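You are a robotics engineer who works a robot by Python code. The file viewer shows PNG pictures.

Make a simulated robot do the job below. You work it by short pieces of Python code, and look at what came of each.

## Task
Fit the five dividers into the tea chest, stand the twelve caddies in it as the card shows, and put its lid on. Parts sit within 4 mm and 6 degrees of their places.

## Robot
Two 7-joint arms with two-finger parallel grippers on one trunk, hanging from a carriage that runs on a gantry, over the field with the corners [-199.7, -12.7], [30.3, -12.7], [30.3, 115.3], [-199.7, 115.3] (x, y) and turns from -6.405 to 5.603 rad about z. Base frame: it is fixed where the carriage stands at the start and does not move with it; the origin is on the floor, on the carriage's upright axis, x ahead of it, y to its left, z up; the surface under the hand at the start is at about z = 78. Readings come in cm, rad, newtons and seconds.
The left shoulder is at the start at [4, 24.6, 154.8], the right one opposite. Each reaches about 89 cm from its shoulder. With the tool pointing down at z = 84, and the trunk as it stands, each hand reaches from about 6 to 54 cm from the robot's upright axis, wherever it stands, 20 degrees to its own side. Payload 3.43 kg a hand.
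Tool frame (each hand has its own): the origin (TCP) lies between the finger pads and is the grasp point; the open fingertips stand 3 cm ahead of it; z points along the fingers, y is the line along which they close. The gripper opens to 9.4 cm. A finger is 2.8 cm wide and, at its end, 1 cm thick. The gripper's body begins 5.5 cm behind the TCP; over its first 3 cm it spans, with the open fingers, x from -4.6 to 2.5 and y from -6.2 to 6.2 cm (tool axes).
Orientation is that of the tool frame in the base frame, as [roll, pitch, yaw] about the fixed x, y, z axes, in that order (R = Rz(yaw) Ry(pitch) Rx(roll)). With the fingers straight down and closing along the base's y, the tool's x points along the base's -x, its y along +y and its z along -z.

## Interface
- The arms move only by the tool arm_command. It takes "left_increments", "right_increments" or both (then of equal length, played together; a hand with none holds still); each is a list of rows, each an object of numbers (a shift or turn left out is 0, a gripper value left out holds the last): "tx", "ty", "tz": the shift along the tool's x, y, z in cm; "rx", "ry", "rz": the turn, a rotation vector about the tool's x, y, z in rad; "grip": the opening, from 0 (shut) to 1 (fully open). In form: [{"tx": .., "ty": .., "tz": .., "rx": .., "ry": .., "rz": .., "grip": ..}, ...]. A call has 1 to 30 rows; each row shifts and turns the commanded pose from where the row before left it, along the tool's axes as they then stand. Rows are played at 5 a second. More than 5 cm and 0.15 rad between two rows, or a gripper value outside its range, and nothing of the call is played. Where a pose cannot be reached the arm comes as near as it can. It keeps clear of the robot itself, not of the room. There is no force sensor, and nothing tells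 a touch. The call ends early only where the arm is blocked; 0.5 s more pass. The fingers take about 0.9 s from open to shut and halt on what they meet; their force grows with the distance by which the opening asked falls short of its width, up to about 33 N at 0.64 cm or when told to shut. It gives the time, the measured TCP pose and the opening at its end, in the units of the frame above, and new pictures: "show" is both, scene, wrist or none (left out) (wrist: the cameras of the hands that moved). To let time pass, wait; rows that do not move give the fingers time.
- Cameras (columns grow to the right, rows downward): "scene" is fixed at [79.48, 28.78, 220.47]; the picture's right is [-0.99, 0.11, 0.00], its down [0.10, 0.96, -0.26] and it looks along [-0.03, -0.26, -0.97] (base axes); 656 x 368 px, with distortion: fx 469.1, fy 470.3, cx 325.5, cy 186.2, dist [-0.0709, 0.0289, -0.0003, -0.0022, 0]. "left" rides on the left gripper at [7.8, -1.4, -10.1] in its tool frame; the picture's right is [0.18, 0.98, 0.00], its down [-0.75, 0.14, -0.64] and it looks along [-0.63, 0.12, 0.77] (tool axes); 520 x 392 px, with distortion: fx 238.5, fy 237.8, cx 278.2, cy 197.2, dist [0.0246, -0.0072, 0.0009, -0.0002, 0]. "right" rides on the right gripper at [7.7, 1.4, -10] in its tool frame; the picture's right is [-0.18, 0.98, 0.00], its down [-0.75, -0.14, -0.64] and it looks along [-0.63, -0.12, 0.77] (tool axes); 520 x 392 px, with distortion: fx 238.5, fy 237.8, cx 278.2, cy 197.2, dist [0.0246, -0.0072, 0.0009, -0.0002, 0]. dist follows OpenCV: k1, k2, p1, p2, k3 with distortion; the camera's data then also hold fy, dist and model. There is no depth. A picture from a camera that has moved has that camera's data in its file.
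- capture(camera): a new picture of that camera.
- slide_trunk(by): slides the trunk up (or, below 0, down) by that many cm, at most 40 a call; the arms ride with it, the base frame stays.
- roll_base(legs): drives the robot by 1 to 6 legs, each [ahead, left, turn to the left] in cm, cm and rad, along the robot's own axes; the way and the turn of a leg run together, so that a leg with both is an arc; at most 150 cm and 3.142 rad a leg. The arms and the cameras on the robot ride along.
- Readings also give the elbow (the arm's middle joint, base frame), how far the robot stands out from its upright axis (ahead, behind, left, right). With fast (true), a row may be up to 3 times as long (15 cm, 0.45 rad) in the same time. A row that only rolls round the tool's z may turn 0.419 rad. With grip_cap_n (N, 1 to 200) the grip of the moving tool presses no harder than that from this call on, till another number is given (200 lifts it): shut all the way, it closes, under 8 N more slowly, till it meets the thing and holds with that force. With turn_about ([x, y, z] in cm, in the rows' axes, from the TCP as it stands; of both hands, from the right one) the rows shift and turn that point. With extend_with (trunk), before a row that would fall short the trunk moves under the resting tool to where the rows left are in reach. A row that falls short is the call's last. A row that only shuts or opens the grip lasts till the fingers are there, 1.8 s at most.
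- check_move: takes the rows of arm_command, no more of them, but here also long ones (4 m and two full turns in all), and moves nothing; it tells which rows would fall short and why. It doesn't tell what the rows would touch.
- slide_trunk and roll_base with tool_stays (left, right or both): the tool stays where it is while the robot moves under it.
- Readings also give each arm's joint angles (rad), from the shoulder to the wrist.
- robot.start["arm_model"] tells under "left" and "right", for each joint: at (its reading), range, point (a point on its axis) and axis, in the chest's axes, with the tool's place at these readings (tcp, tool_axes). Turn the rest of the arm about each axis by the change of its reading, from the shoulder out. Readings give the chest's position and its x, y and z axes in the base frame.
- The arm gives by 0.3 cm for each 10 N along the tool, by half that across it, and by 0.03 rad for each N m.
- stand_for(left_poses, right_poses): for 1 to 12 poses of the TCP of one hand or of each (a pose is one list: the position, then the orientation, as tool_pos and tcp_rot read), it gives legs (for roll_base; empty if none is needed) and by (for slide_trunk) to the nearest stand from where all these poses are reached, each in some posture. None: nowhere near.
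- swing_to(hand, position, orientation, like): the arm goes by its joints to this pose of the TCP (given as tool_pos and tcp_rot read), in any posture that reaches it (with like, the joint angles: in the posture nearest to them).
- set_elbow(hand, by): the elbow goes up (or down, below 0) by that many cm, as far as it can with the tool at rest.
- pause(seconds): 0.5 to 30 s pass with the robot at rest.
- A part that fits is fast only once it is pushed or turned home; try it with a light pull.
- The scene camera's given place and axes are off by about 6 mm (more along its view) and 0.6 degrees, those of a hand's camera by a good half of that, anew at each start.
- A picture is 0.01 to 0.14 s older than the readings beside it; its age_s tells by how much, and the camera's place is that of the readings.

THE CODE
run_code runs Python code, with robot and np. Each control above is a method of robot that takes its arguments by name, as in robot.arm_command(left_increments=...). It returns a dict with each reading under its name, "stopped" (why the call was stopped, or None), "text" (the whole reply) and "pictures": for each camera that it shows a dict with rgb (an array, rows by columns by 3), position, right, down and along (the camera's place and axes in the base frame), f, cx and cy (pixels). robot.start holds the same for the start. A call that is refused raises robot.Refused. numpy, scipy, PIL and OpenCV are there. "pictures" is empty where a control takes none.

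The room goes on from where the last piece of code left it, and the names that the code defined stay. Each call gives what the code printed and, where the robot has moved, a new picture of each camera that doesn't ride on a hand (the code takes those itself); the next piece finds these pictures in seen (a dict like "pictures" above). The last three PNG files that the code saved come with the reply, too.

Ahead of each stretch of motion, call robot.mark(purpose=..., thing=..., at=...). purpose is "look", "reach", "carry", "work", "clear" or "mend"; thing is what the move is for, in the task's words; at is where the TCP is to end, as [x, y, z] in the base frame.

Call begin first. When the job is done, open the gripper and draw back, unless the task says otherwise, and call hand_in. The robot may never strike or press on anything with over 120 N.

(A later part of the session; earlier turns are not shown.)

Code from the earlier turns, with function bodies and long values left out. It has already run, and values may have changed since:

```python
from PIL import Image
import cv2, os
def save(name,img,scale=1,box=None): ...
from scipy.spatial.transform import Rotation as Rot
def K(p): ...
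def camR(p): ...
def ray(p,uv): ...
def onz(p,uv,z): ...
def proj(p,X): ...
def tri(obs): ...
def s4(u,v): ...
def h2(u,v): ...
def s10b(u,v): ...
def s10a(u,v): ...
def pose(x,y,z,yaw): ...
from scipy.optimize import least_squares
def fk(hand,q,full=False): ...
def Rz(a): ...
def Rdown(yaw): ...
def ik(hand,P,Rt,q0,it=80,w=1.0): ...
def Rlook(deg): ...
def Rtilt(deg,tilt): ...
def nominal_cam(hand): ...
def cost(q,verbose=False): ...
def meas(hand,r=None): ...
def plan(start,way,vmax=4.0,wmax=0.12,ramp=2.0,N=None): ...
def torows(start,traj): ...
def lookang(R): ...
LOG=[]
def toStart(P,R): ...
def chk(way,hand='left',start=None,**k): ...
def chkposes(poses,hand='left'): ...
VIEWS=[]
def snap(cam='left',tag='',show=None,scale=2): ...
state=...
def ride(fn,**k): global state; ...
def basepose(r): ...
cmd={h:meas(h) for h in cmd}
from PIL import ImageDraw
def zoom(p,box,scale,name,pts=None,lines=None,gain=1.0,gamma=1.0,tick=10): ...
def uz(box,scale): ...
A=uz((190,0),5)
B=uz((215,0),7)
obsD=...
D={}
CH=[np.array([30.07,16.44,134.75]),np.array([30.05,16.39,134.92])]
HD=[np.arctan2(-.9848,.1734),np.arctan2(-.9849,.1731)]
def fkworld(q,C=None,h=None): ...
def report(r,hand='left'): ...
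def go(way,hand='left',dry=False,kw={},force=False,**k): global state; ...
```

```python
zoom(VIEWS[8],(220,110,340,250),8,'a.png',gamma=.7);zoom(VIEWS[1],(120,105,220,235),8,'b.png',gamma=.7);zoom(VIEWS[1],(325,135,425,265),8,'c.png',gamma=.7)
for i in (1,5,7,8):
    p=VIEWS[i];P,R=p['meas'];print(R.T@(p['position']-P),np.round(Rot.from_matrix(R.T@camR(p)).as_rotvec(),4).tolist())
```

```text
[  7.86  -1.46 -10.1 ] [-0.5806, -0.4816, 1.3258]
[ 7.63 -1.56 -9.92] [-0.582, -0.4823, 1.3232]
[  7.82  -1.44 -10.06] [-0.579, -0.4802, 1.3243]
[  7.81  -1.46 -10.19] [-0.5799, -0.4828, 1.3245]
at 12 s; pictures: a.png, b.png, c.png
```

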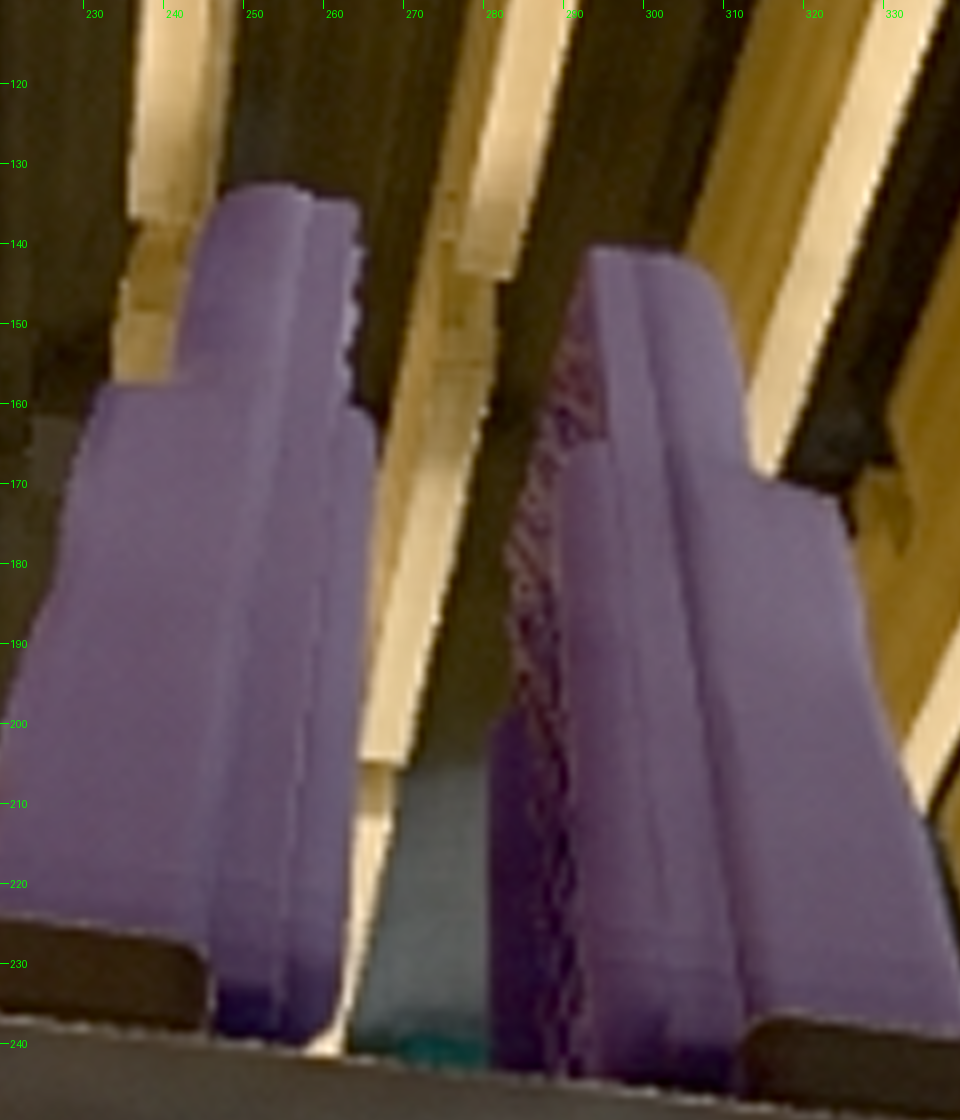

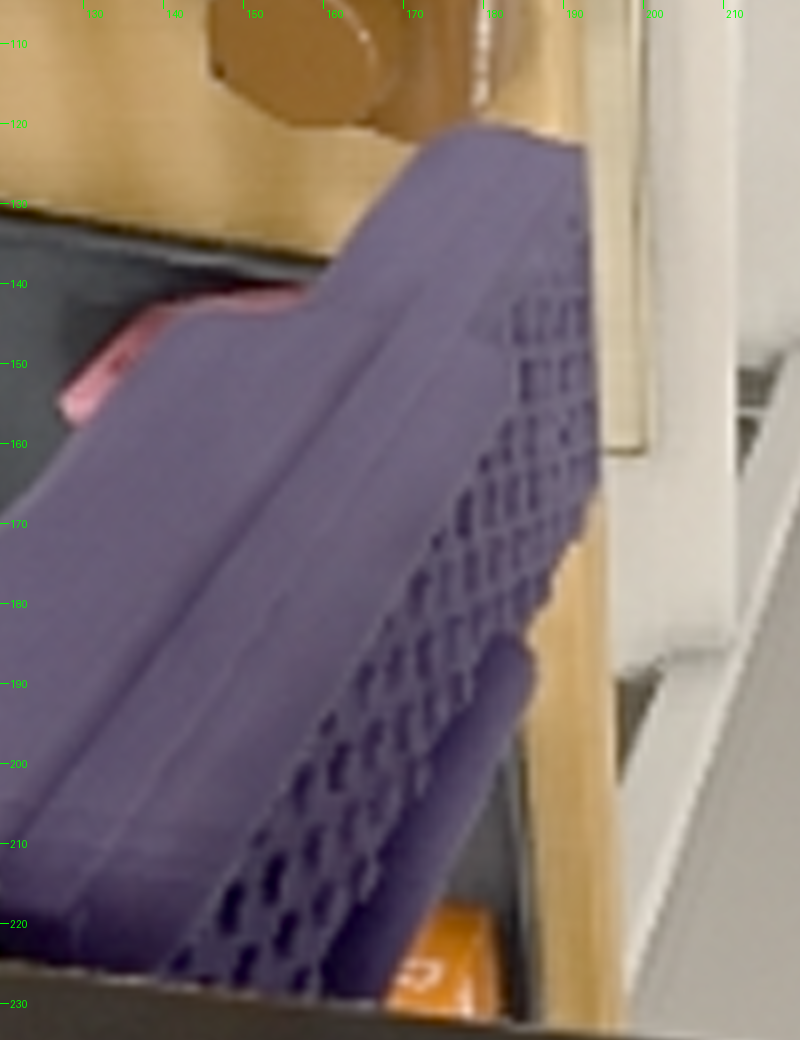

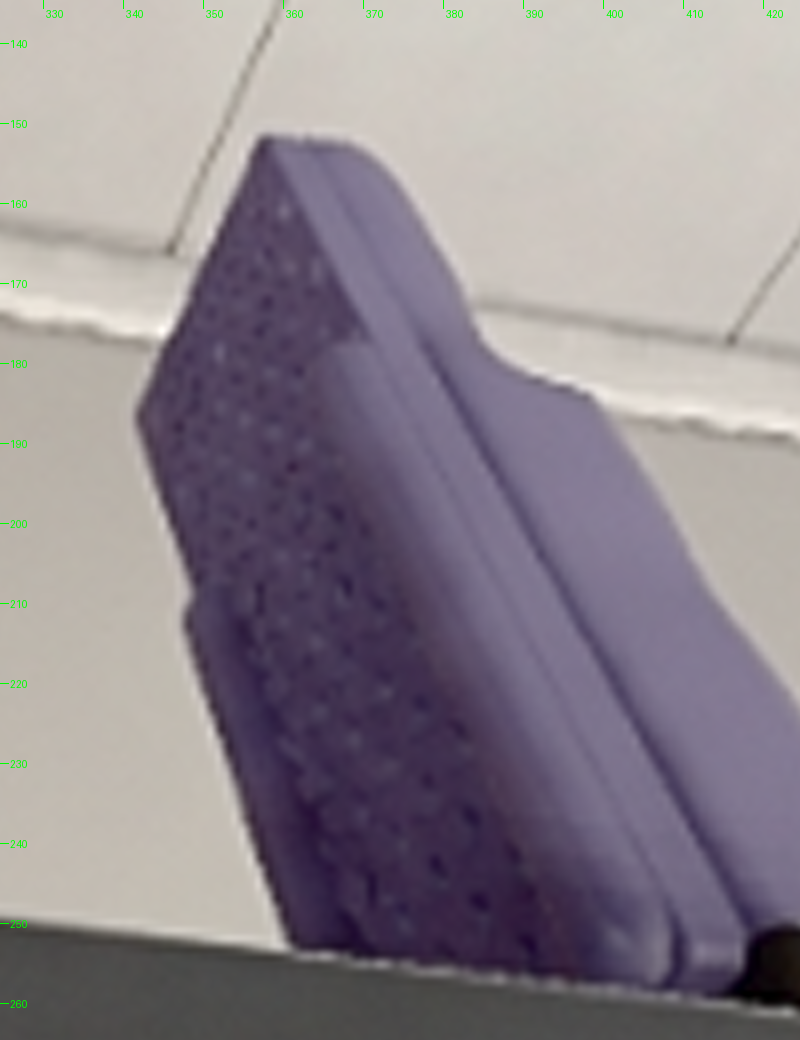

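```python
tcN=np.array([7.8,-1.45,-10.08]);RcN=Rot.from_rotvec([-0.5804,-0.4818,1.3246]).as_matrix()
def mkcam(P,R,tc=None,Rc=None,base=None):
    tc=HE[0] if tc is None else tc;Rc=HE[1] if Rc is None else Rc
    d=dict(base or VIEWS[1]);M=R@Rc
    d.update(position=P+R@tc,right=M[:,0],down=M[:,1],along=M[:,2]);return d
HE=(tcN,RcN)
print(RcN.T)
a=uz((220,110),8);b=uz((120,105),8);c=uz((325,135),8)
FO=[('n',-9.38/2,b(587,146)),('n',-1.52/2,a(357,203)),('n',1.52/2,a(592,247)),('n',9.38/2,c(263,136)),('f',-9.38/2,b(601,485)),('f',9.38/2,c(136,417)),('f',1.52/2,a(503,565))]
ct=mkcam(np.zeros(3),np.eye(3))
def fres(x):
    return np.concatenate([proj(ct,np.array(x[0:3] if k=='n' else x[3:6])+[0,y+np.sign(y)*x[6],0])-np.array(uv) for k,y,uv in FO])
s=least_squares(fres,[1.4,0,3,-1.4,0,3,0]);print(s.x,s.fun)
for k,uv in [('near',(256,120))]: pass
for k,v in {'S1near':(731,8),'S2near':(843,35),'S3near':(945,60),'L2s1a':(600,99),'L2s1b':(592,135),'L2s2a':(560,288),'L1s1a':(497,78),'L1s1b':(493,111),'L2s3a':(535,410)}.items():
    a_,b_=obsD[k];print(k,*tri([(VIEWS[8],h2(*v)),(VIEWS[7],A(*a_)),(VIEWS[5],B(*b_))]))
```

```text
[[ 0.18  0.98  0.  ]
 [-0.75  0.14 -0.64]
 [-0.63  0.12  0.77]]
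[ 1.75 -0.28  2.58 -1.02 -0.3   2.55  0.08] [ 0.09 -0.09  0.09  0.34 -0.4  -0.12  0.22 -0.14 -0.26  0.12 -0.57  1.12  0.83 -1.22]
S1near [ 86.72 -22.09  82.62] [0.02, 0.13, 0.11]
S2near [ 86.68 -19.41  83.11] [0.05, 0.13, 0.12]
S3near [ 86.67 -16.8   83.29] [0.07, 0.11, 0.1]
L2s1a [ 89.12 -24.74  82.68] [0.03, 0.08, 0.06]
L2s1b [ 89.88 -24.78  82.72] [0.08, 0.04, 0.09]
L2s2a [ 94.51 -24.75  82.97] [0.05, 0.11, 0.08]
L1s1a [ 89.16 -27.51  82.56] [0.01, 0.04, 0.05]
L1s1b [ 89.96 -27.55  82.34] [0.0, 0.09, 0.09]
L2s3a [ 99.93 -24.72  83.08] [0.08, 0.12, 0.06]
at 12 s; pictures: none, as the robot has not moved
```

```python
def vposes(p):
    R=camR(p)@RcN.T;a=(p['position']-R@tcN,R)
    return a,p['meas'],fkworld(p['q']),p['cmd']
for i in (5,7,8):
    for n,(P,R) in zip(('cam','meas','fk','cmd'),vposes(VIEWS[i])): print(i,n,P,np.degrees(Rot.from_matrix(R@Rlook(0).T).as_rotvec()))
def vpose(p):
    if 'pose' in p: return p['pose']
    a,b,c,d=vposes(p)
    P=[a[0],b[0]];RR=[a[1],b[1]]
    if np.linalg.norm(c[0]-b[0])<.6: P.append(c[0]);RR.append(c[1])
    return np.mean(P,0),Rot.from_matrix(np.array(RR)).mean().as_matrix()
PO={k:[(7,A(*a_)),(5,B(*b_))] for k,(a_,b_) in obsD.items()}
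for k,v in {'S1near':(731,8),'S2near':(843,35),'S3near':(945,60),'L2s1a':(600,99),'L2s1b':(592,135),'L2s2a':(560,288),'L1s1a':(497,78),'L1s1b':(493,111),'L2s3a':(535,410)}.items(): PO[k].append((8,h2(*v)))
keys=list(PO);vs=[5,7,8]
def unpack(x):
    tc=tcN+x[:3];Rc=Rot.from_rotvec(x[3:6]).as_matrix()@RcN
    cams={}
    for j,i in enumerate(vs):
        P,R=vpose(VIEWS[i]);d=x[8+6*j:14+6*j];cams[i]=mkcam(P+d[:3],Rot.from_rotvec(d[3:]).as_matrix()@R,tc,Rc)
    return tc,Rc,cams,x[26:].reshape(-1,2)
def bres(x):
    tc,Rc,cams,X=unpack(x);ct=mkcam(np.zeros(3),np.eye(3),tc,Rc)
    r=[x[:3]/.4,x[3:6]/.006]
    r+=[(proj(ct,np.array([1.39 if k=='n' else -1.39,y+np.sign(y)*x[6],3]))-np.array(uv))/(.3 if k=='n' else 1.) for k,y,uv in FO]
    r+=[x[8:26]/np.tile([.05]*3+[.0012]*3,3)]
    for k,xy in zip(keys,X):
        for i,uv in PO[k]: r.append((proj(cams[i],np.r_[xy,x[7]])-uv)/.4)
    return np.concatenate(r)
x0=np.r_[np.zeros(7),82.4,np.zeros(18),np.array([D[k][:2] for k in keys]).ravel()]
s=least_squares(bres,x0,loss='soft_l1');tc,Rc,cams,X=unpack(s.x)
print('dt',s.x[:3],'drot',np.degrees(s.x[3:6]),'pad',s.x[6],'top z',s.x[7],'rms',np.sqrt(np.mean(s.fun**2)))
print('sd',np.sqrt(np.diag(np.linalg.inv(s.jac.T@s.jac)))[:8]*[1,1,1,57,57,57,1,1])
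for k,xy in zip(keys,X): print(k,xy)
HE=(tc,Rc)
```

```text
5 cam [ 90.76 -21.51 113.61] [-0.12  0.09  0.22]
5 meas [ 90.58 -21.42 113.75] [-0.15  0.17  0.15]
5 fk [ 90.71 -21.47  93.78] [-0.22  0.06  0.24]
5 cmd [ 90.64 -21.81 113.69] [-0.  -0.  -0.1]
7 cam [ 90.74 -21.39  93.73] [-0.16  0.17  0.19]
7 meas [ 90.78 -21.41  93.77] [-0.15  0.06  0.15]
7 fk [ 90.63 -21.53  93.77] [-0.27  0.07  0.12]
7 cmd [ 90.55 -21.49  93.98] [-0.15  0.17  0.13]
8 cam [ 95.   -24.83  87.41] [0.1  0.03 0.02]
8 meas [ 95.01 -24.81  87.3 ] [0.15 0.06 0.03]
8 fk [ 94.98 -24.76  87.31] [0.04 0.07 0.1 ]
8 cmd [ 95.05 -24.75  87.3 ] [-0. -0.  0.]
dt [-0.28  0.25  0.4 ] drot [-0.06 -0.27 -0.06] pad 0.09927229197321183 top z 82.62622199508374 rms 0.616169371442867
sd [0.05 0.04 0.07 0.15 0.16 0.15 0.02 0.12]
L1far [106.33 -27.13]
L2far [106.36 -24.45]
S1far [103.56 -21.72]
S2far [103.59 -19.04]
S3far [103.58 -16.36]
L2near [ 84.3 -24.5]
S1near [ 87.06 -21.9 ]
S2near [ 87.05 -19.09]
S3near [ 87.05 -16.39]
L2s1a [ 89.39 -24.47]
L2s1b [ 90.2 -24.5]
L2s2a [ 94.85 -24.46]
L2s2b [ 95.64 -24.5 ]
L2s3a [100.38 -24.43]
L2s3b [101.15 -24.5 ]
L1s1a [ 89.43 -27.15]
L1s1b [ 90.16 -27.16]
L1s2a [ 94.91 -27.17]
L1s2b [ 95.68 -27.19]
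L1s3a [100.41 -27.14]
L1s3b [101.18 -27.17]
at 12 s; pictures: none, as the robot has not moved
```

```python
def grip(g,hand='left',**kw):
    global state
    r=robot.arm_command(**{hand+'_increments':[dict(grip=float(g/9.4))]},**kw);state=r;report(r,hand);return r
def camof(p):
    if p['cam']!='left': return p
    P,R=vpose(p);return mkcam(P,R,base=p)
r=go([dict(p=(95.3,-24.48,85.9),r=.6),dict(p=(95.3,-24.48,83.7))],vmax=1.5)
r=grip(0)
p=snap('left','L2 gripped','l.png')
```

```text
t 13.4 stop None p [ 95.5  -24.45  83.62] look 0.03 err [ 0.2   0.03 -0.08] fkerr [ 0.14  0.04 -0.05] rot [0.15 0.06 0.03] fkrot [0.02 0.1  0.05] open 1.52 q [ 0.56  0.3   0.5   0.85  0.31 -1.47  0.51] chest [30.05, 16.4, 134.91]
t 14.2 stop None p [ 95.41 -24.44  83.61] look 0.03 err [ 0.11  0.04 -0.09] fkerr [ 0.1   0.12 -0.05] rot [0.03 0.06 0.03] fkrot [ 0.09 -0.    0.05] open 0.43 q [ 0.56  0.3   0.5   0.85  0.31 -1.47  0.51] chest [30.05, 16.39, 134.91]
view 9 left L2 gripped
at 14 s; pictures: scene, l.png
```

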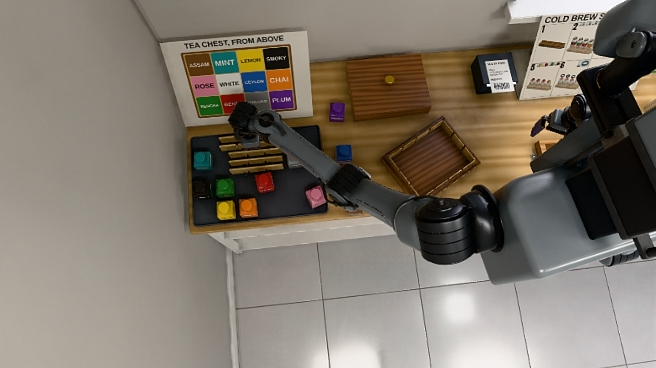

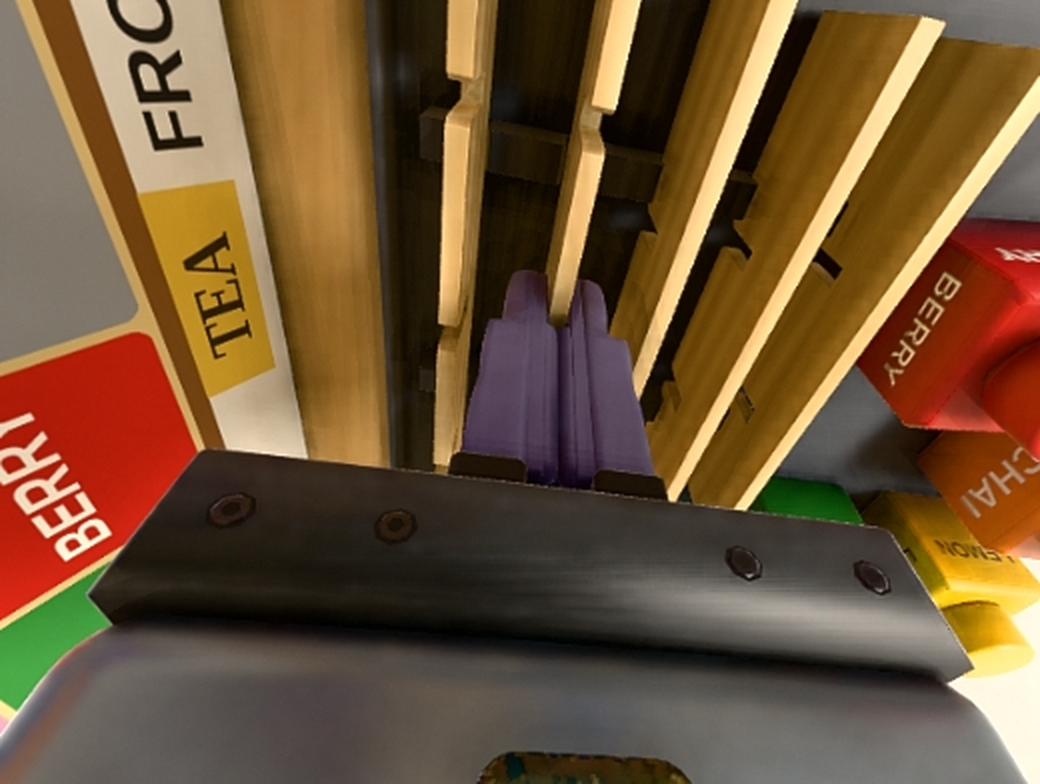

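```python
robot.mark(purpose='carry',thing='long divider',at=[42.2,-15.9,84])
r=go([dict(p=(95.3,-24.48,86),R=Rlook(0),v=2,r=0),dict(p=(95.3,-24.48,92),R=Rlook(0),r=3.5),dict(p=(42.2,-15.9,92.5),R=Rlook(29))],vmax=4.5)
p=snap('left','L2 over chest','l.png');snap('scene','L2 over chest')
```

```text
t 18.0 stop None p [ 42.09 -15.98  92.5 ] look 28.97 err [-0.11 -0.08  0.  ] fkerr [-0.17 -0.11  0.01] rot [-0.1  -0.12 -0.03] fkrot [-0.25 -0.09 -0.18] open 0.43 q [ 0.13  0.24 -0.87  2.01  0.65 -1.99  2.16] chest [30.04, 16.39, 134.91]
view 10 left L2 over chest
view 11 scene L2 over chest
at 18 s; pictures: scene, l.png
```

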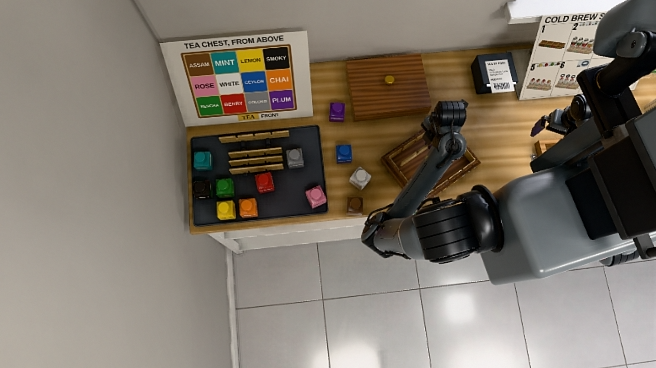

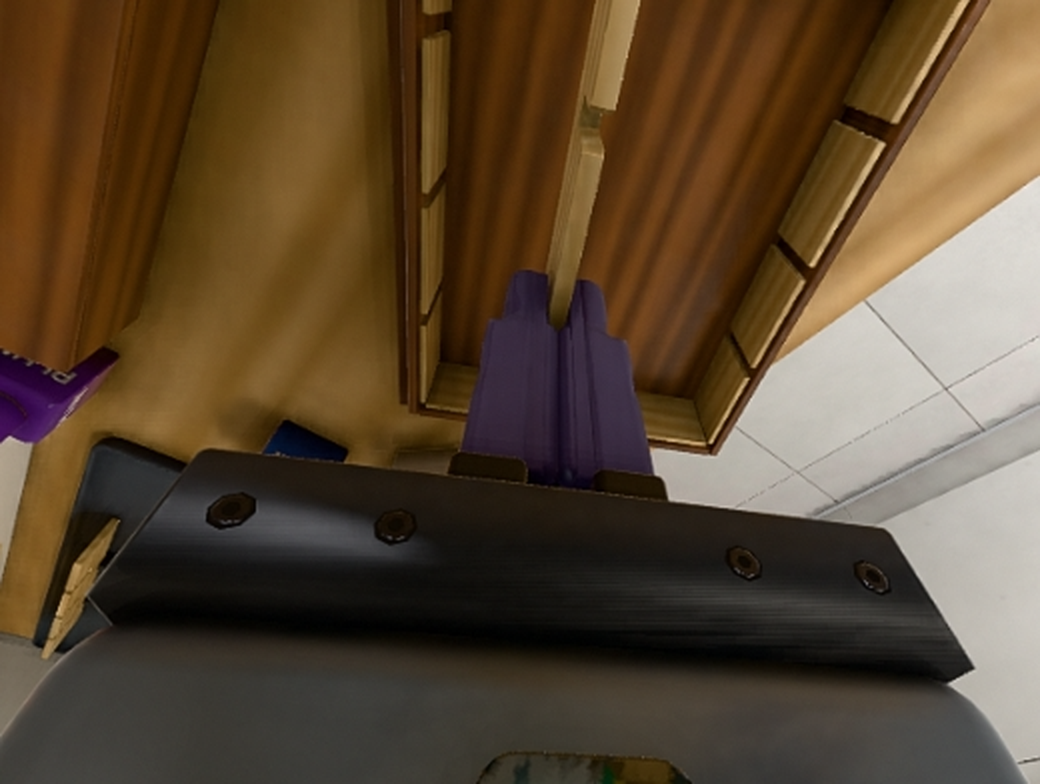

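```python
zoom(VIEWS[10],(180,0,260,220),6,'a.png',gamma=.65);zoom(VIEWS[10],(315,0,505,235),5.5,'b.png',gamma=.65);zoom(VIEWS[3],(305,0,520,145),6.5,'c.png',gamma=.8)
```

```text
at 18 s; pictures: a.png, b.png, c.png
```

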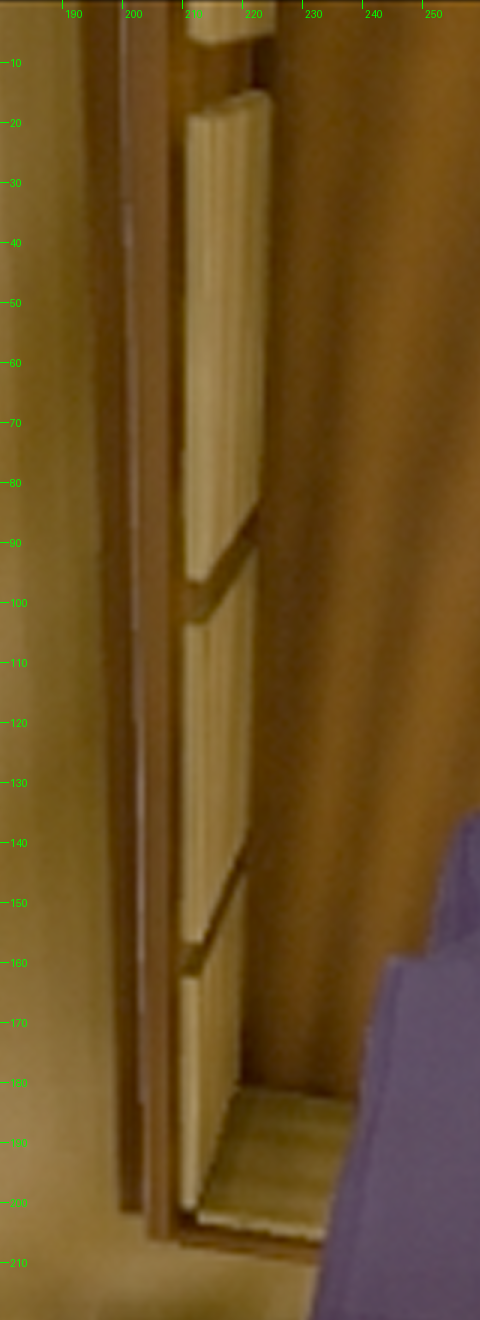

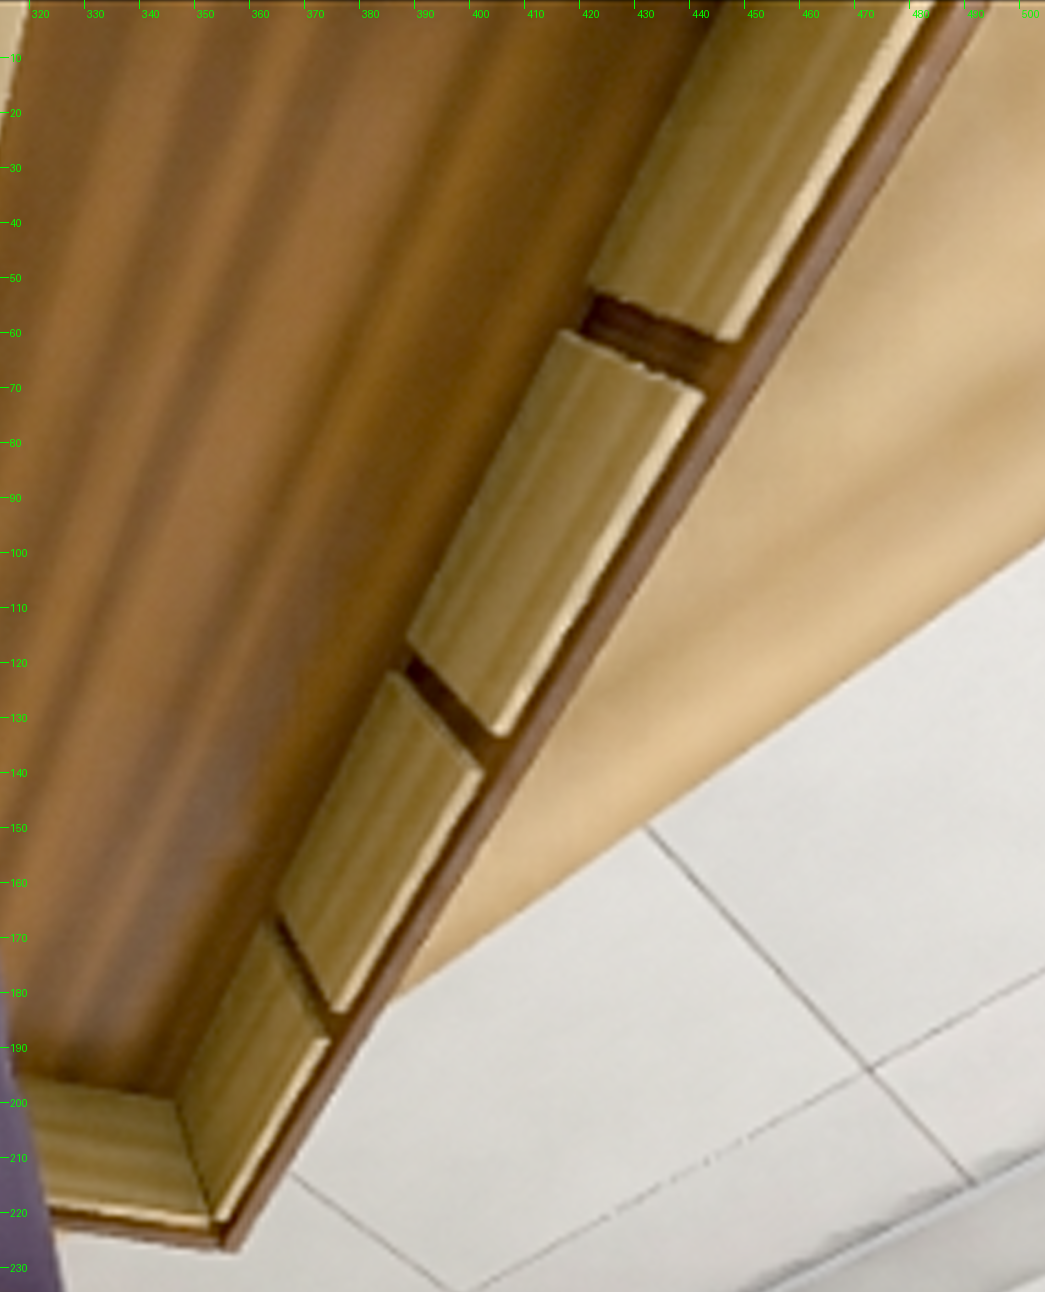

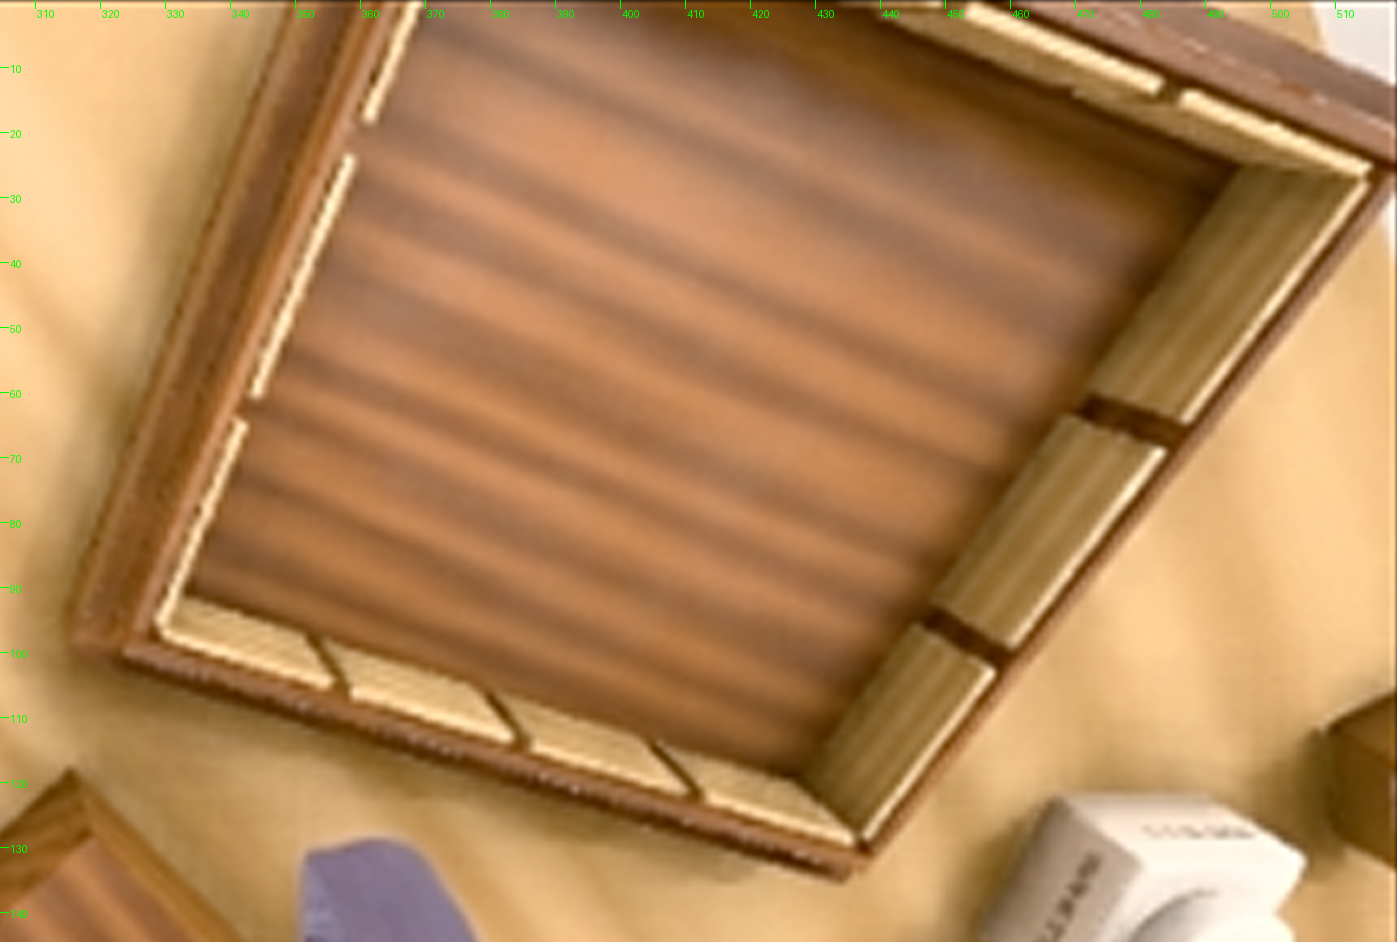

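```python
a=uz((180,0),6);b=uz((315,0),5.5)
PIT=5.5
# (xindex, side, ywall sign, outer?, top?, uv)
CO=[(-1,-1,-1,0,1,a(215,45)),(-1,1,-1,1,1,a(187,115)),(-1,1,-1,0,1,a(212,117)),(0,-1,-1,1,1,a(187,579)),(0,-1,-1,0,1,a(207,582)),(0,1,-1,1,1,a(185,624)),(0,1,-1,0,1,a(207,627)),
(1,-1,-1,1,1,a(183,940)),(1,-1,-1,0,1,a(201,943)),(1,1,-1,1,1,a(182,976)),(1,1,-1,0,1,a(199,979)),(2,0,-1,0,1,a(197,1210)),(-1,1,-1,0,0,a(270,92)),(2,0,-1,0,0,a(240,1085)),
(-1,-1,1,0,1,b(717,338)),(-1,-1,1,1,1,b(738,341)),(-1,1,1,0,1,b(687,393)),(-1,1,1,1,1,b(705,397)),(0,-1,1,0,1,b(493,733)),(0,-1,1,1,1,b(507,737)),(0,1,1,0,1,b(468,769)),(0,1,1,1,1,b(484,773)),
(1,-1,1,0,1,b(330,1011)),(1,-1,1,1,1,b(344,1013)),(1,1,1,0,1,b(317,1037)),(1,1,1,1,1,b(330,1041)),(2,0,1,0,1,b(212,1217)),
(-1,-1,1,0,0,b(589,289)),(-1,1,1,0,0,b(562,331)),(0,-1,1,0,0,b(406,640)),(0,1,1,0,0,b(389,671)),(1,-1,1,0,0,b(277,912)),(2,0,1,0,0,b(175,1102))]
cam10=camof(VIEWS[10])
def cres(x):
    cx,cy,an,zt,zf,g,hx,hy,d=x;r=[]
    for i,sd,w,o,t,uv in CO:
        X=np.array([i*PIT+sd*g/2 if i<2 else hx,w*(hy+o*d),0]);X=Rz(an)@X+[cx,cy,zt if t else zf]
        r.append(proj(cam10,X)-uv)
    return np.concatenate(r)
s=least_squares(cres,[41,-13.5,.5,82.5,78.6,.7,10.75,8,.3],loss='soft_l1',f_scale=.5)
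print(np.round(s.x,3).tolist(),np.degrees(s.x[2]),np.sqrt(np.mean(s.fun**2)));print(s.fun)
CH0=s.x.copy()
def tochest(X,c=None):
    c=CH0 if c is None else c
    return (np.array(X)-[c[0],c[1],0])@Rz(c[2])
for z in (83,83.3,83.6,84): print(z,tochest(onz(cam10,a(148,1238),z)),tochest(onz(cam10,b(237,1251),z)),tochest(onz(cam10,a(168,300),z)),tochest(onz(cam10,b(820,205),z)),tochest(onz(cam10,b(838,218),z)))
```

```text
[40.373, -13.527, 0.501, 82.863, 79.137, 0.624, 10.725, 8.008, 0.269] 28.68465303418665 0.3410268071643489
[-0.23 -0.12  0.04 -0.54  0.12  0.14 -0.24 -0.32 -0.05 -0.12  0.06  0.22 -0.16  0.39  0.07  0.21  0.03  0.2   0.19 -0.12  0.27 -0.14 -0.1  -0.23  0.41  0.41
 -0.54  0.12  0.12  0.07 -0.24  0.31  0.01 -0.28  0.13 -0.25 -0.53  0.1  -0.16 -0.08  0.23  0.15  0.18 -0.05  0.21 -0.03  0.18  0.01 -0.16  0.04 -0.05 -0.3
  0.21  0.2  -0.45 -0.53  0.16  0.33  0.12  0.25  0.13  0.7  -0.29 -1.9  -0.04  0.  ]
83 [11.48 -8.83 83.  ] [11.45  8.8  83.  ] [-3.42 -8.46 83.  ] [-7.31  8.22 83.  ] [-7.24  8.52 83.  ]
83.3 [11.19 -8.75 83.3 ] [11.15  8.6  83.3 ] [-3.48 -8.39 83.3 ] [-7.31  8.03 83.3 ] [-7.24  8.32 83.3 ]
83.6 [10.9  -8.68 83.6 ] [10.86  8.4  83.6 ] [-3.54 -8.32 83.6 ] [-7.31  7.83 83.6 ] [-7.24  8.12 83.6 ]
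84 [10.51 -8.58 84.  ] [10.47  8.13 84.  ] [-3.62 -8.23 84.  ] [-7.31  7.57 84.  ] [-7.23  7.86 84.  ]
at 18 s; pictures: none, as the robot has not moved
```

```python
from scipy.ndimage import map_coordinates,gaussian_filter
def fproj(cam,X):
    Xc=(X-cam['position'])@np.array([cam['right'],cam['down'],cam['along']]).T
    x=Xc[:,0]/Xc[:,2];y=Xc[:,1]/Xc[:,2];k1,k2,p1,p2,k3=cam['dist'];r2=x*x+y*y;k=1+k1*r2+k2*r2*r2
    return np.c_[cam['f']*(x*k+2*p1*x*y+p2*(r2+2*x*x))+cam['cx'],cam['fy']*(y*k+p1*(r2+2*y*y)+2*p2*x*y)+cam['cy']]
def hitbox(o,X,lo,hi,eps=0.02):
    d=X-o;d=np.where(np.abs(d)<1e-9,1e-9,d);t0=(np.array(lo)+eps-o)/d;t1=(np.array(hi)-eps-o)/d
    a=np.minimum(t0,t1).max(1);b=np.maximum(t0,t1).min(1)
    return (a<b)&(a<0.999)&(b>0)
def handmask(view,X,pose=None,held=None):
    P,R=pose or vpose(view);Xt=(X-P)@R;o=HE[0];op=view['open']/2;m=np.zeros(len(X),bool)
    for s in(-1,1):
        for (y0,y1,z0,z1) in[(op-.1,op+1.35,-1,3.2),(op-.4,op+2.1,-6,.9)]:
            ys=sorted([s*y0,s*y1]);m|=hitbox(o,Xt,(-1.65,ys[0],z0),(1.65,ys[1],z1))
    for bx in (held or view.get('held') or []): m|=hitbox(o,Xt,*bx)
    Xc=(Xt-o)@HE[1];uv=fproj(mkcam(np.zeros(3),np.eye(3)),Xt)
    m|=(Xc[:,2]<2)|(uv[:,0]<3)|(uv[:,0]>516)|(uv[:,1]<3)|(uv[:,1]>388)|(np.hypot(Xc[:,0],Xc[:,1])>1.6*Xc[:,2])
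    m|=(uv[:,1]>219+(uv[:,0]-100)*.112)&(uv[:,0]>20)&(uv[:,0]<500)|(uv[:,1]>300)
    if op>3: m|=(uv[:,1]>200+(uv[:,0]-100)*.112)&(((uv[:,0]>40)&(uv[:,0]<125))|((uv[:,0]>410)&(uv[:,0]<475)))
    return m
def gray(view):
    if 'g' not in view: view['g']=gaussian_filter(view['rgb'].astype(float)@[.33,.47,.2],.5)
    return view['g']
def findedges(view,cam,X,T,Bv,rng_=2.5,ming=4):
    """X points, T tangents, Bv 3D vector to the bright side; gives ok, uv, normal, strength"""
    uv=fproj(cam,X);t=fproj(cam,X+.01*T)-uv;t/=np.linalg.norm(t,axis=1,keepdims=True)+1e-12;n=np.c_[-t[:,1],t[:,0]]
    b=fproj(cam,X+.01*Bv)-uv;n*=np.sign((b*n).sum(1))[:,None]
    s=np.arange(-rng_-.5,rng_+.51,.125);g=gray(view);prof=0
    for k in(-.6,0,.6):
        q=uv[:,None,:]+s[None,:,None]*n[:,None,:]+k*t[:,None,:];prof=prof+map_coordinates(g,[q[...,1],q[...,0]],order=3,mode='nearest')/3
    d=prof[:,8:]-prof[:,:-8];ss=s[4:-4];j=(d*np.exp(-ss**2/(2*(1.5*rng_)**2))).argmax(1)
    for _ in range(4):
        I=np.arange(len(j));jl=np.clip(j-1,0,len(ss)-1);jr=np.clip(j+1,0,len(ss)-1)
        j=np.where(d[I,jl]>d[I,j],jl,np.where(d[I,jr]>d[I,j],jr,j))
    st=d[np.arange(len(j)),j];ok=(j>0)&(j<len(ss)-1)&(st>ming)
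    return ok,uv+ss[j][:,None]*n,n,st
ex,ey,ez=np.eye(3)
def seg(a,b,bv,n,m=.08):
    a=np.array(a,float);b=np.array(b,float);t=np.linspace(m,1-m,n) if n>1 else np.array([.5])
    return a+t[:,None]*(b-a),np.tile((b-a)/np.linalg.norm(b-a),(n,1)),np.tile(np.array(bv,float),(n,1))
def cat(L): return [np.concatenate([l[i] for l in L]) for i in range(3)]
def chest_local(pit,g,hx,hy,d,H):
    L=[];boxes=[]
    for (u,v,hu,hv,cuts) in[(ex,ey,hx,hy,[-pit,0,pit]),(ey,ex,hy,hx,[-pit/2,pit/2])]:
        e=[-hu]+[c+s*g/2 for c in cuts for s in(-1,1)]+[hu]
        for w in(-1,1):
            for k in range(0,len(e),2):
                a0,a1=e[k],e[k+1];vi=v*w*hv;vo=v*w*(hv+d)
                L.append(seg(u*a0+vo,u*a1+vo,-v*w,7));L.append(seg(u*a0+vi,u*a1+vi,v*w,7))
                for aa,sg,inner in((a0,1,k>0),(a1,-1,k<len(e)-2)):
                    if inner: L.append(seg(u*aa+vi,u*aa+vo,u*sg,2,.35))
                c0=u*a0+vi-ez*H;c1=u*a1+vo;boxes.append((np.minimum(c0,c1),np.maximum(c0,c1)))
    for w in(-1,1):
        for (u,v,hu,hv) in[(ex,ey,hx,hy),(ey,ex,hy,hx)]:
            c0=-u*(hu+.85)+v*w*(hv+d+.2)-ez*H;c1=u*(hu+.85)+v*w*(hv+.85)+ez*.15;boxes.append((np.minimum(c0,c1),np.maximum(c0,c1)))
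    return cat(L),boxes
def div_local(long,pit,ln,t,sw,H=3.7):
    L=[];e=[-ln/2]+([c+s*sw/2 for c in(-pit,0,pit) for s in(-1,1)] if long else [])+[ln/2]
    for k in range(0,len(e),2):
        for w in(-1,1): L.append(seg((e[k],w*t/2,0),(e[k+1],w*t/2,0),(0,-w,0),6 if long else 20))
        L.append(seg((e[k],-t/2,0),(e[k],t/2,0),ex,3,.3));L.append(seg((e[k+1],-t/2,0),(e[k+1],t/2,0),-ex,3,.3))
    return cat(L),[((-ln/2,-t/2,-H),(ln/2,t/2,0))]
class Fit:
    def __init__(s): s.p={};s.prior={};s.objs={};s.uses=[];s.extra=[]
    def add(s,k,v,sd=None):
        s.p[k]=np.atleast_1d(np.array(v,float))
        if sd is not None: s.prior[k]=(s.p[k].copy(),np.array(sd,float))
    def he(s,p): return tcN+p['he'][:3],Rot.from_rotvec(p['he'][3:]).as_matrix()@RcN
    def pose(s,p,i):
        if 'v%d'%i not in p: s.add('v%d'%i,np.zeros(6),[.05]*3+[.0012]*3);p=s.p
        if 'vp' not in VIEWS[i]: VIEWS[i]['vp']=vpose(VIEWS[i])
        P,R=VIEWS[i]['vp'];d=p['v%d'%i];return P+d[:3],Rot.from_rotvec(d[3:]).as_matrix()@R
    def cam(s,p,i): return mkcam(*s.pose(p,i),*s.he(p))
    def world(s,p,o,i):
        (X,T,Bv),boxes,c,R=s.objs[o](p,i);return X@R.T+c,T@R.T,Bv@R.T,boxes,c,R
    def match(s,rng_=2.5,uses=None):
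        s.M=[]
        for i,objs in (uses or s.uses):
            cam=s.cam(s.p,i);W={o:s.world(s.p,o,i) for o in objs}
            for o in objs:
                X,T,Bv=W[o][:3];hid=handmask(VIEWS[i],X,s.pose(s.p,i),held=[((0,0,0),(0,0,0))] if o.startswith('h') else None)
                for o2 in objs:
                    boxes,c,R=W[o2][3:]
                    for bx in boxes: hid|=hitbox((cam['position']-c)@R,(X-c)@R,*bx)
                idx=np.where(~hid)[0]
                if len(idx)==0: continue
                ok,uv,n,st=findedges(VIEWS[i],cam,X[idx],T[idx],Bv[idx],rng_)
                s.M.append((i,o,idx[ok],uv[ok],n[ok],np.minimum(1,st[ok]/18)))
    def res(s,p,free):
        r=[(p[k]-s.prior[k][0])/s.prior[k][1] for k in free if k in s.prior];cams={};W={}
        for i,o,idx,uv,n,w in s.M:
            if i not in cams: cams[i]=s.cam(p,i)
            key=(o,i if o.startswith('h') else None)
            if key not in W: W[key]=s.world(p,o,i)[0]
            r.append((((fproj(cams[i],W[key][idx])-uv)*n).sum(1)-p['bias'][0])*w/.4)
        for f in s.extra: r.append(f(p))
        return np.concatenate(r)
    def solve(s,free,rngs=(3,2,1.5),uses=None,verbose=True):
        for rg_ in rngs:
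            s.match(rg_,uses);sz=np.cumsum([0]+[len(s.p[k]) for k in free])
            def un(x):
                p=dict(s.p);p.update({k:x[sz[j]:sz[j+1]] for j,k in enumerate(free)});return p
            r=least_squares(lambda x:s.res(un(x),free),np.concatenate([s.p[k] for k in free]),loss='soft_l1',x_scale='jac',max_nfev=12);s.p=un(r.x)
        sd=np.sqrt(np.diag(np.linalg.pinv(r.jac.T@r.jac)))
        if verbose:
            print('n',len(r.fun),'med|r|',round(float(np.median(np.abs(r.fun))),2))
            for j,k in enumerate(free): print(' ',k,np.round(s.p[k],4).tolist(),'sd',np.round(sd[sz[j]:sz[j+1]],3).tolist() if k[0]!='v' else '')
    def show(s,i,name,box=(0,0,520,280),scale=2.5,gamma=.7):
        pts=[];cam=s.cam(s.p,i);lines=[]
        for ii,o,idx,uv,n,w in s.M:
            if ii==i:
                X,T=s.world(s.p,o,i)[:2];pts+=list(uv)
                lines+=[[a_,b_] for a_,b_ in zip(fproj(cam,X[idx]-.15*T[idx]),fproj(cam,X[idx]+.15*T[idx]))]
        zoom(VIEWS[i],box,scale,name,pts=pts,lines=lines,gamma=gamma,tick=20)
F=Fit()
F.add('he',np.zeros(6),[.4]*3+[.006]*3);F.p['he']=np.r_[HE[0]-tcN,Rot.from_matrix(HE[1]@RcN.T).as_rotvec()]
F.add('bias',0,.3);F.add('pad',.1,.1);F.add('pit',5.5,.03)
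F.add('cdim',[.65,10.73,8.0,.28],[.1,.1,.1,.05]);F.add('chest',[CH0[0],CH0[1],CH0[3],CH0[2]],[1,1,1,.1])
F.add('ddim',[22,16.5,.48,.78],[.2,.2,.05,.1]);F.add('dz',82.6,.5)
for k,y in dict(L1=-27.16,L2=-24.48,S1=-21.78,S2=-19.07,S3=-16.38).items():
    F.add(k,[95.3,y,0],[.3,.3,.02])
    F.objs[k]=(lambda k:lambda p,i:(*div_local(k[0]=='L',p['pit'][0],p['ddim'][0 if k[0]=='L' else 1],*p['ddim'][2:]),np.r_[p[k][:2],p['dz']],Rz(p[k][2])))(k)
F.objs['chest']=lambda p,i:(*chest_local(p['pit'][0],*p['cdim'],3.7),p['chest'][:3],Rz(p['chest'][3]))
def fing(p):
    ct=mkcam(np.zeros(3),np.eye(3),*F.he(p))
    X=np.array([[1.39 if k=='n' else -1.39,y+np.sign(y)*p['pad'][0],3] for k,y,uv in FO])
    return ((fproj(ct,X)-np.array([uv for k,y,uv in FO]))/np.array([[.3 if k=='n' else 1.] for k,y,uv in FO])).ravel()
F.extra=[fing]
VIEWS[10]['held']=[((-11.2,-.45,.8),(11.3,.45,5))]
al=['L1','L2','S1','S2','S3'];F.uses=[(5,al),(7,al),(8,al),(9,['L1','L2','S1','S2','S3']),(10,['chest'])]
for i,_ in F.uses: F.pose(F.p,i)
import time;t0=time.time()
F.solve(['he','bias','pad','pit','cdim','chest','ddim','dz']+al+['v%d'%i for i,_ in F.uses]);print(time.time()-t0)
F.show(10,'a.png',(170,0,510,240),4);F.show(9,'b.png',(200,0,520,250),4)
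```

```text
n 1034 med|r| 0.24
  he [-0.3116, 0.2233, 0.3929, -0.0031, -0.0022, -0.0016] sd [0.033, 0.03, 0.058, 0.002, 0.001, 0.002]
  bias [0.1719] sd [0.036]
  pad [0.0985] sd [0.016]
  pit [5.4791] sd [0.014]
  cdim [0.6458, 10.73, 8.0038, 0.2397] sd [0.015, 0.042, 0.024, 0.011]
  chest [40.3337, -13.5575, 82.9058, 0.5021] sd [0.059, 0.059, 0.094, 0.003]
  ddim [21.9187, 16.41, 0.4665, 0.8393] sd [0.058, 0.043, 0.006, 0.007]
  dz [82.6516] sd [0.077]
  L1 [95.267, -27.1524, 0.0009] sd [0.048, 0.034, 0.003]
  L2 [95.2631, -24.4292, 0.0012] sd [0.047, 0.032, 0.003]
  S1 [95.2503, -21.761, 0.0002] sd [0.049, 0.033, 0.003]
  S2 [95.2477, -19.0568, 0.0017] sd [0.049, 0.035, 0.003]
  S3 [95.2396, -16.3559, 0.002] sd [0.051, 0.039, 0.003]
  v5 [0.0298, -0.0084, 0.0247, 0.0, -0.0009, -0.001] sd 
  v7 [-0.0039, -0.0192, 0.0077, -0.0006, -0.0001, -0.0002] sd 
  v8 [0.0194, 0.0274, -0.0183, -0.0001, -0.0001, 0.0001] sd 
  v9 [-0.045, -0.001, -0.0136, 0.0018, 0.0007, 0.0011] sd 
  v10 [0.0001, 0.0001, -0.0001, -0.0003, -0.0, -0.0] sd 
15.048201560974121
at 18 s; pictures: a.png, b.png
```

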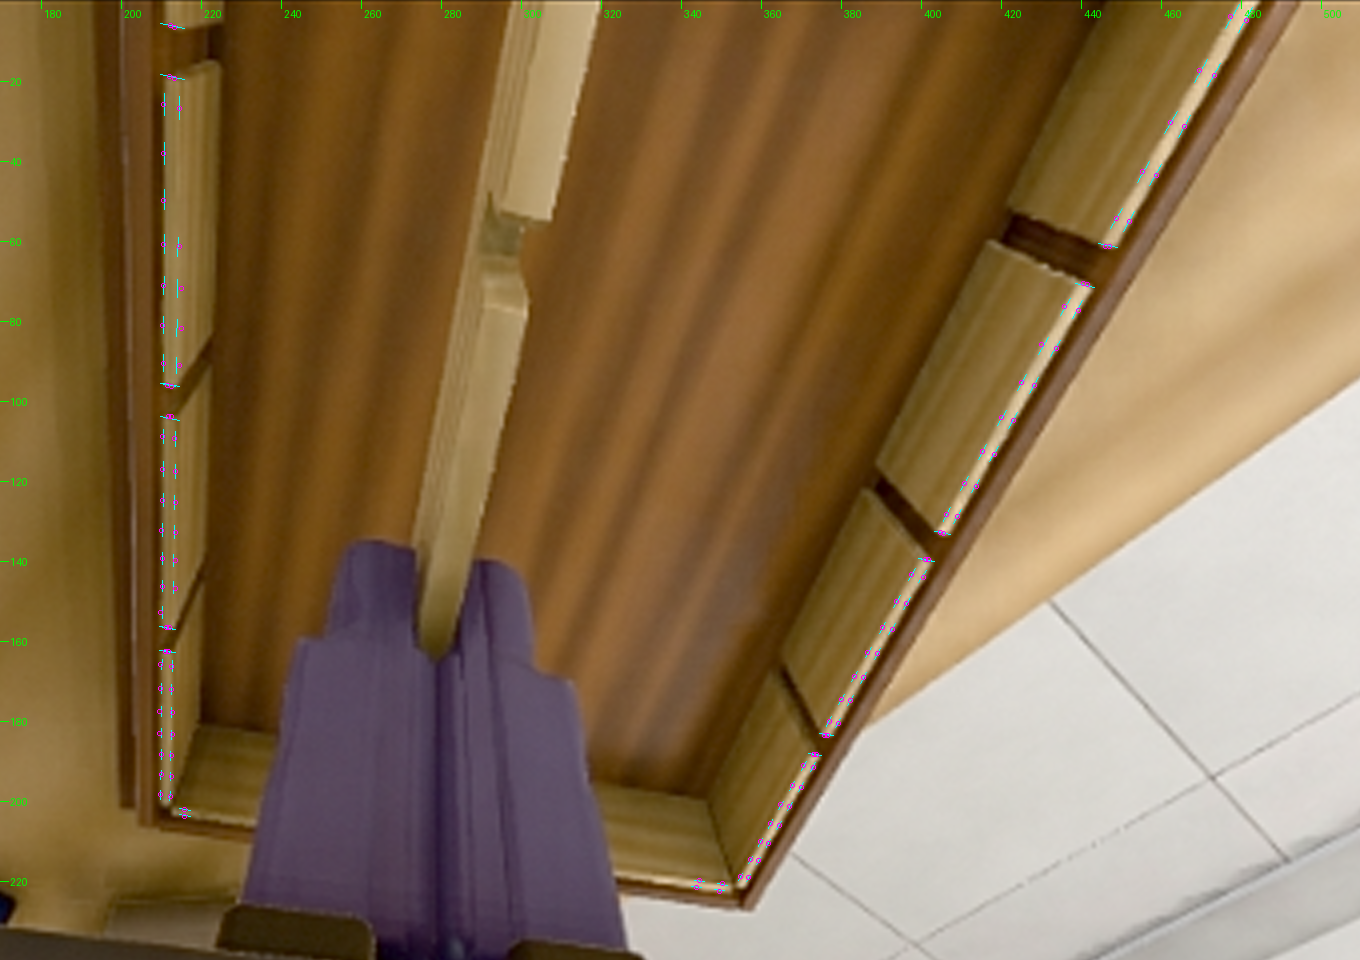

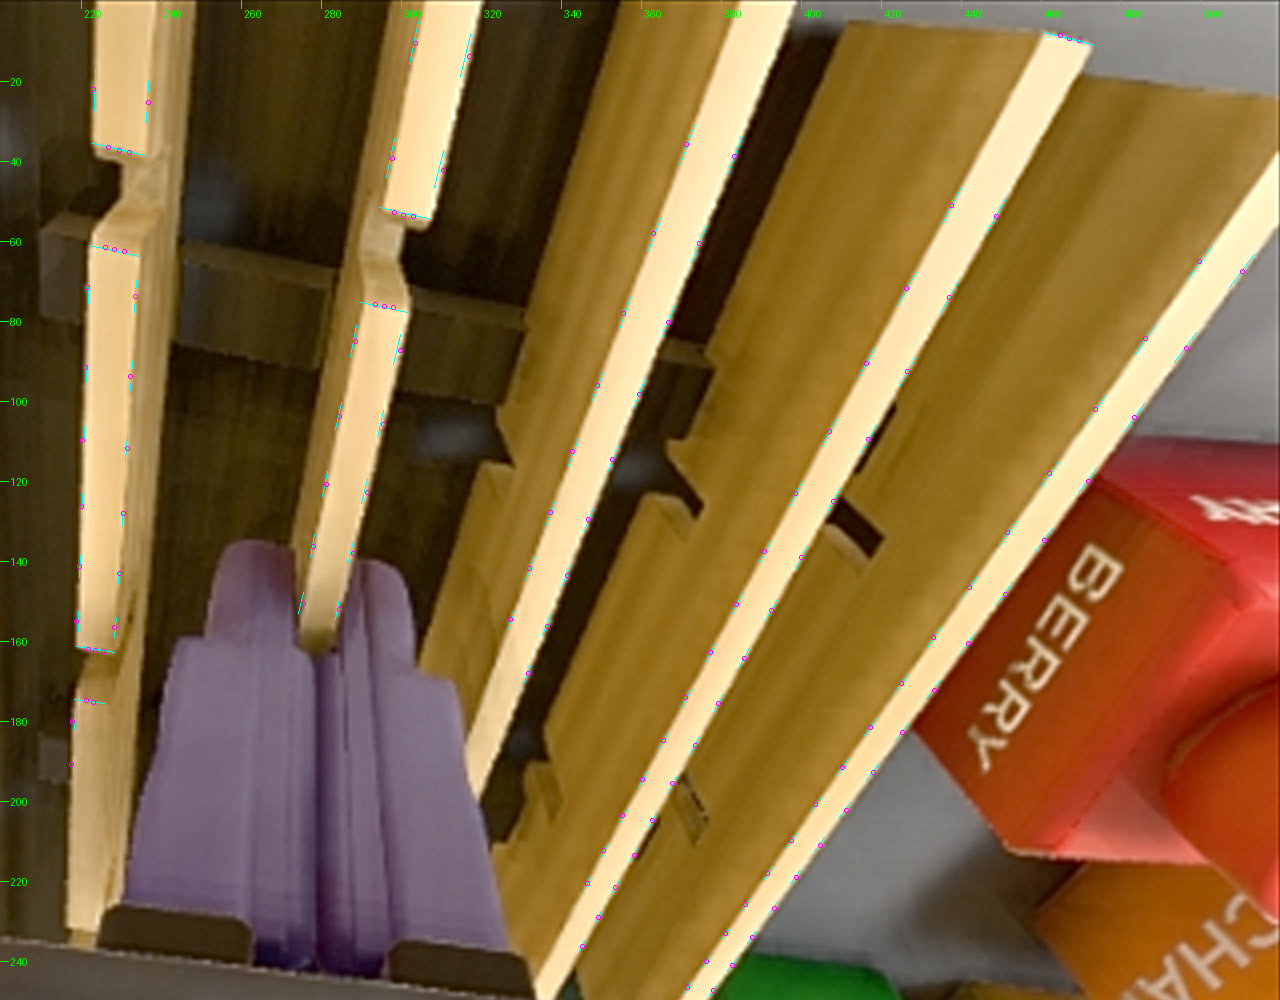

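```python
HE=F.he(F.p)
def cw(x,y,z=None):
    c=F.p['chest'];X=Rz(c[3])@np.array([x,y,0])+c[:3]
    if z is not None: X[2]=z
    return X
def cang(): return np.degrees(F.p['chest'][3])
RX=np.diag([-1.,1,-1])
def heldobj(long):
    def f(p,i):
        P,R=F.pose(p,i);h=p['held'];Ro=R@Rot.from_rotvec([0,h[4],h[3]]).as_matrix()@RX
        return (*div_local(long,p['pit'][0],p['ddim'][0 if long else 1],*p['ddim'][2:]),P+R@h[:3],Ro)
    return f
def measure_held(name,igrasp,i):
    P,R=F.pose(F.p,igrasp);h=R.T@(np.r_[F.p[name][:2],F.p['dz']]-P);print('from grasp',h)
    F.add('held',[h[0],0,h[2],0,0],[.15,.1,.03,.01,.002]);F.objs['held']=heldobj(name[0]=='L');F.pose(F.p,i)
    F.solve(['held'],uses=[(i,['held'])]);return F.p['held']
h=measure_held('L2',9,10);F.show(10,'a.png',(240,0,360,180),6)
def place_pose(xy,look,z):
    h=F.p['held'];R=Rlook(look)@Rot.from_rotvec([0,0,-h[3]]).as_matrix();P=np.r_[xy[:2],0]-R@h[:3];P[2]=z;return P,R
P,R=place_pose(cw(0,-F.p['pit'][0]/2),cang(),88.3);print(P,lookang(R),'seat TCP z',F.p['chest'][2]+h[2])
```

```text
from grasp [ 0.09 -0.03  0.97]
n 39 med|r| 0.4
  held [0.0861, -0.0131, 0.9793, 0.0001, -0.0002] sd [0.011, 0.014, 0.033, 0.002, 0.002]
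[ 41.72 -15.91  88.3 ] 28.773527807029957 seat TCP z 83.88510659169344
at 18 s; pictures: a.png
```

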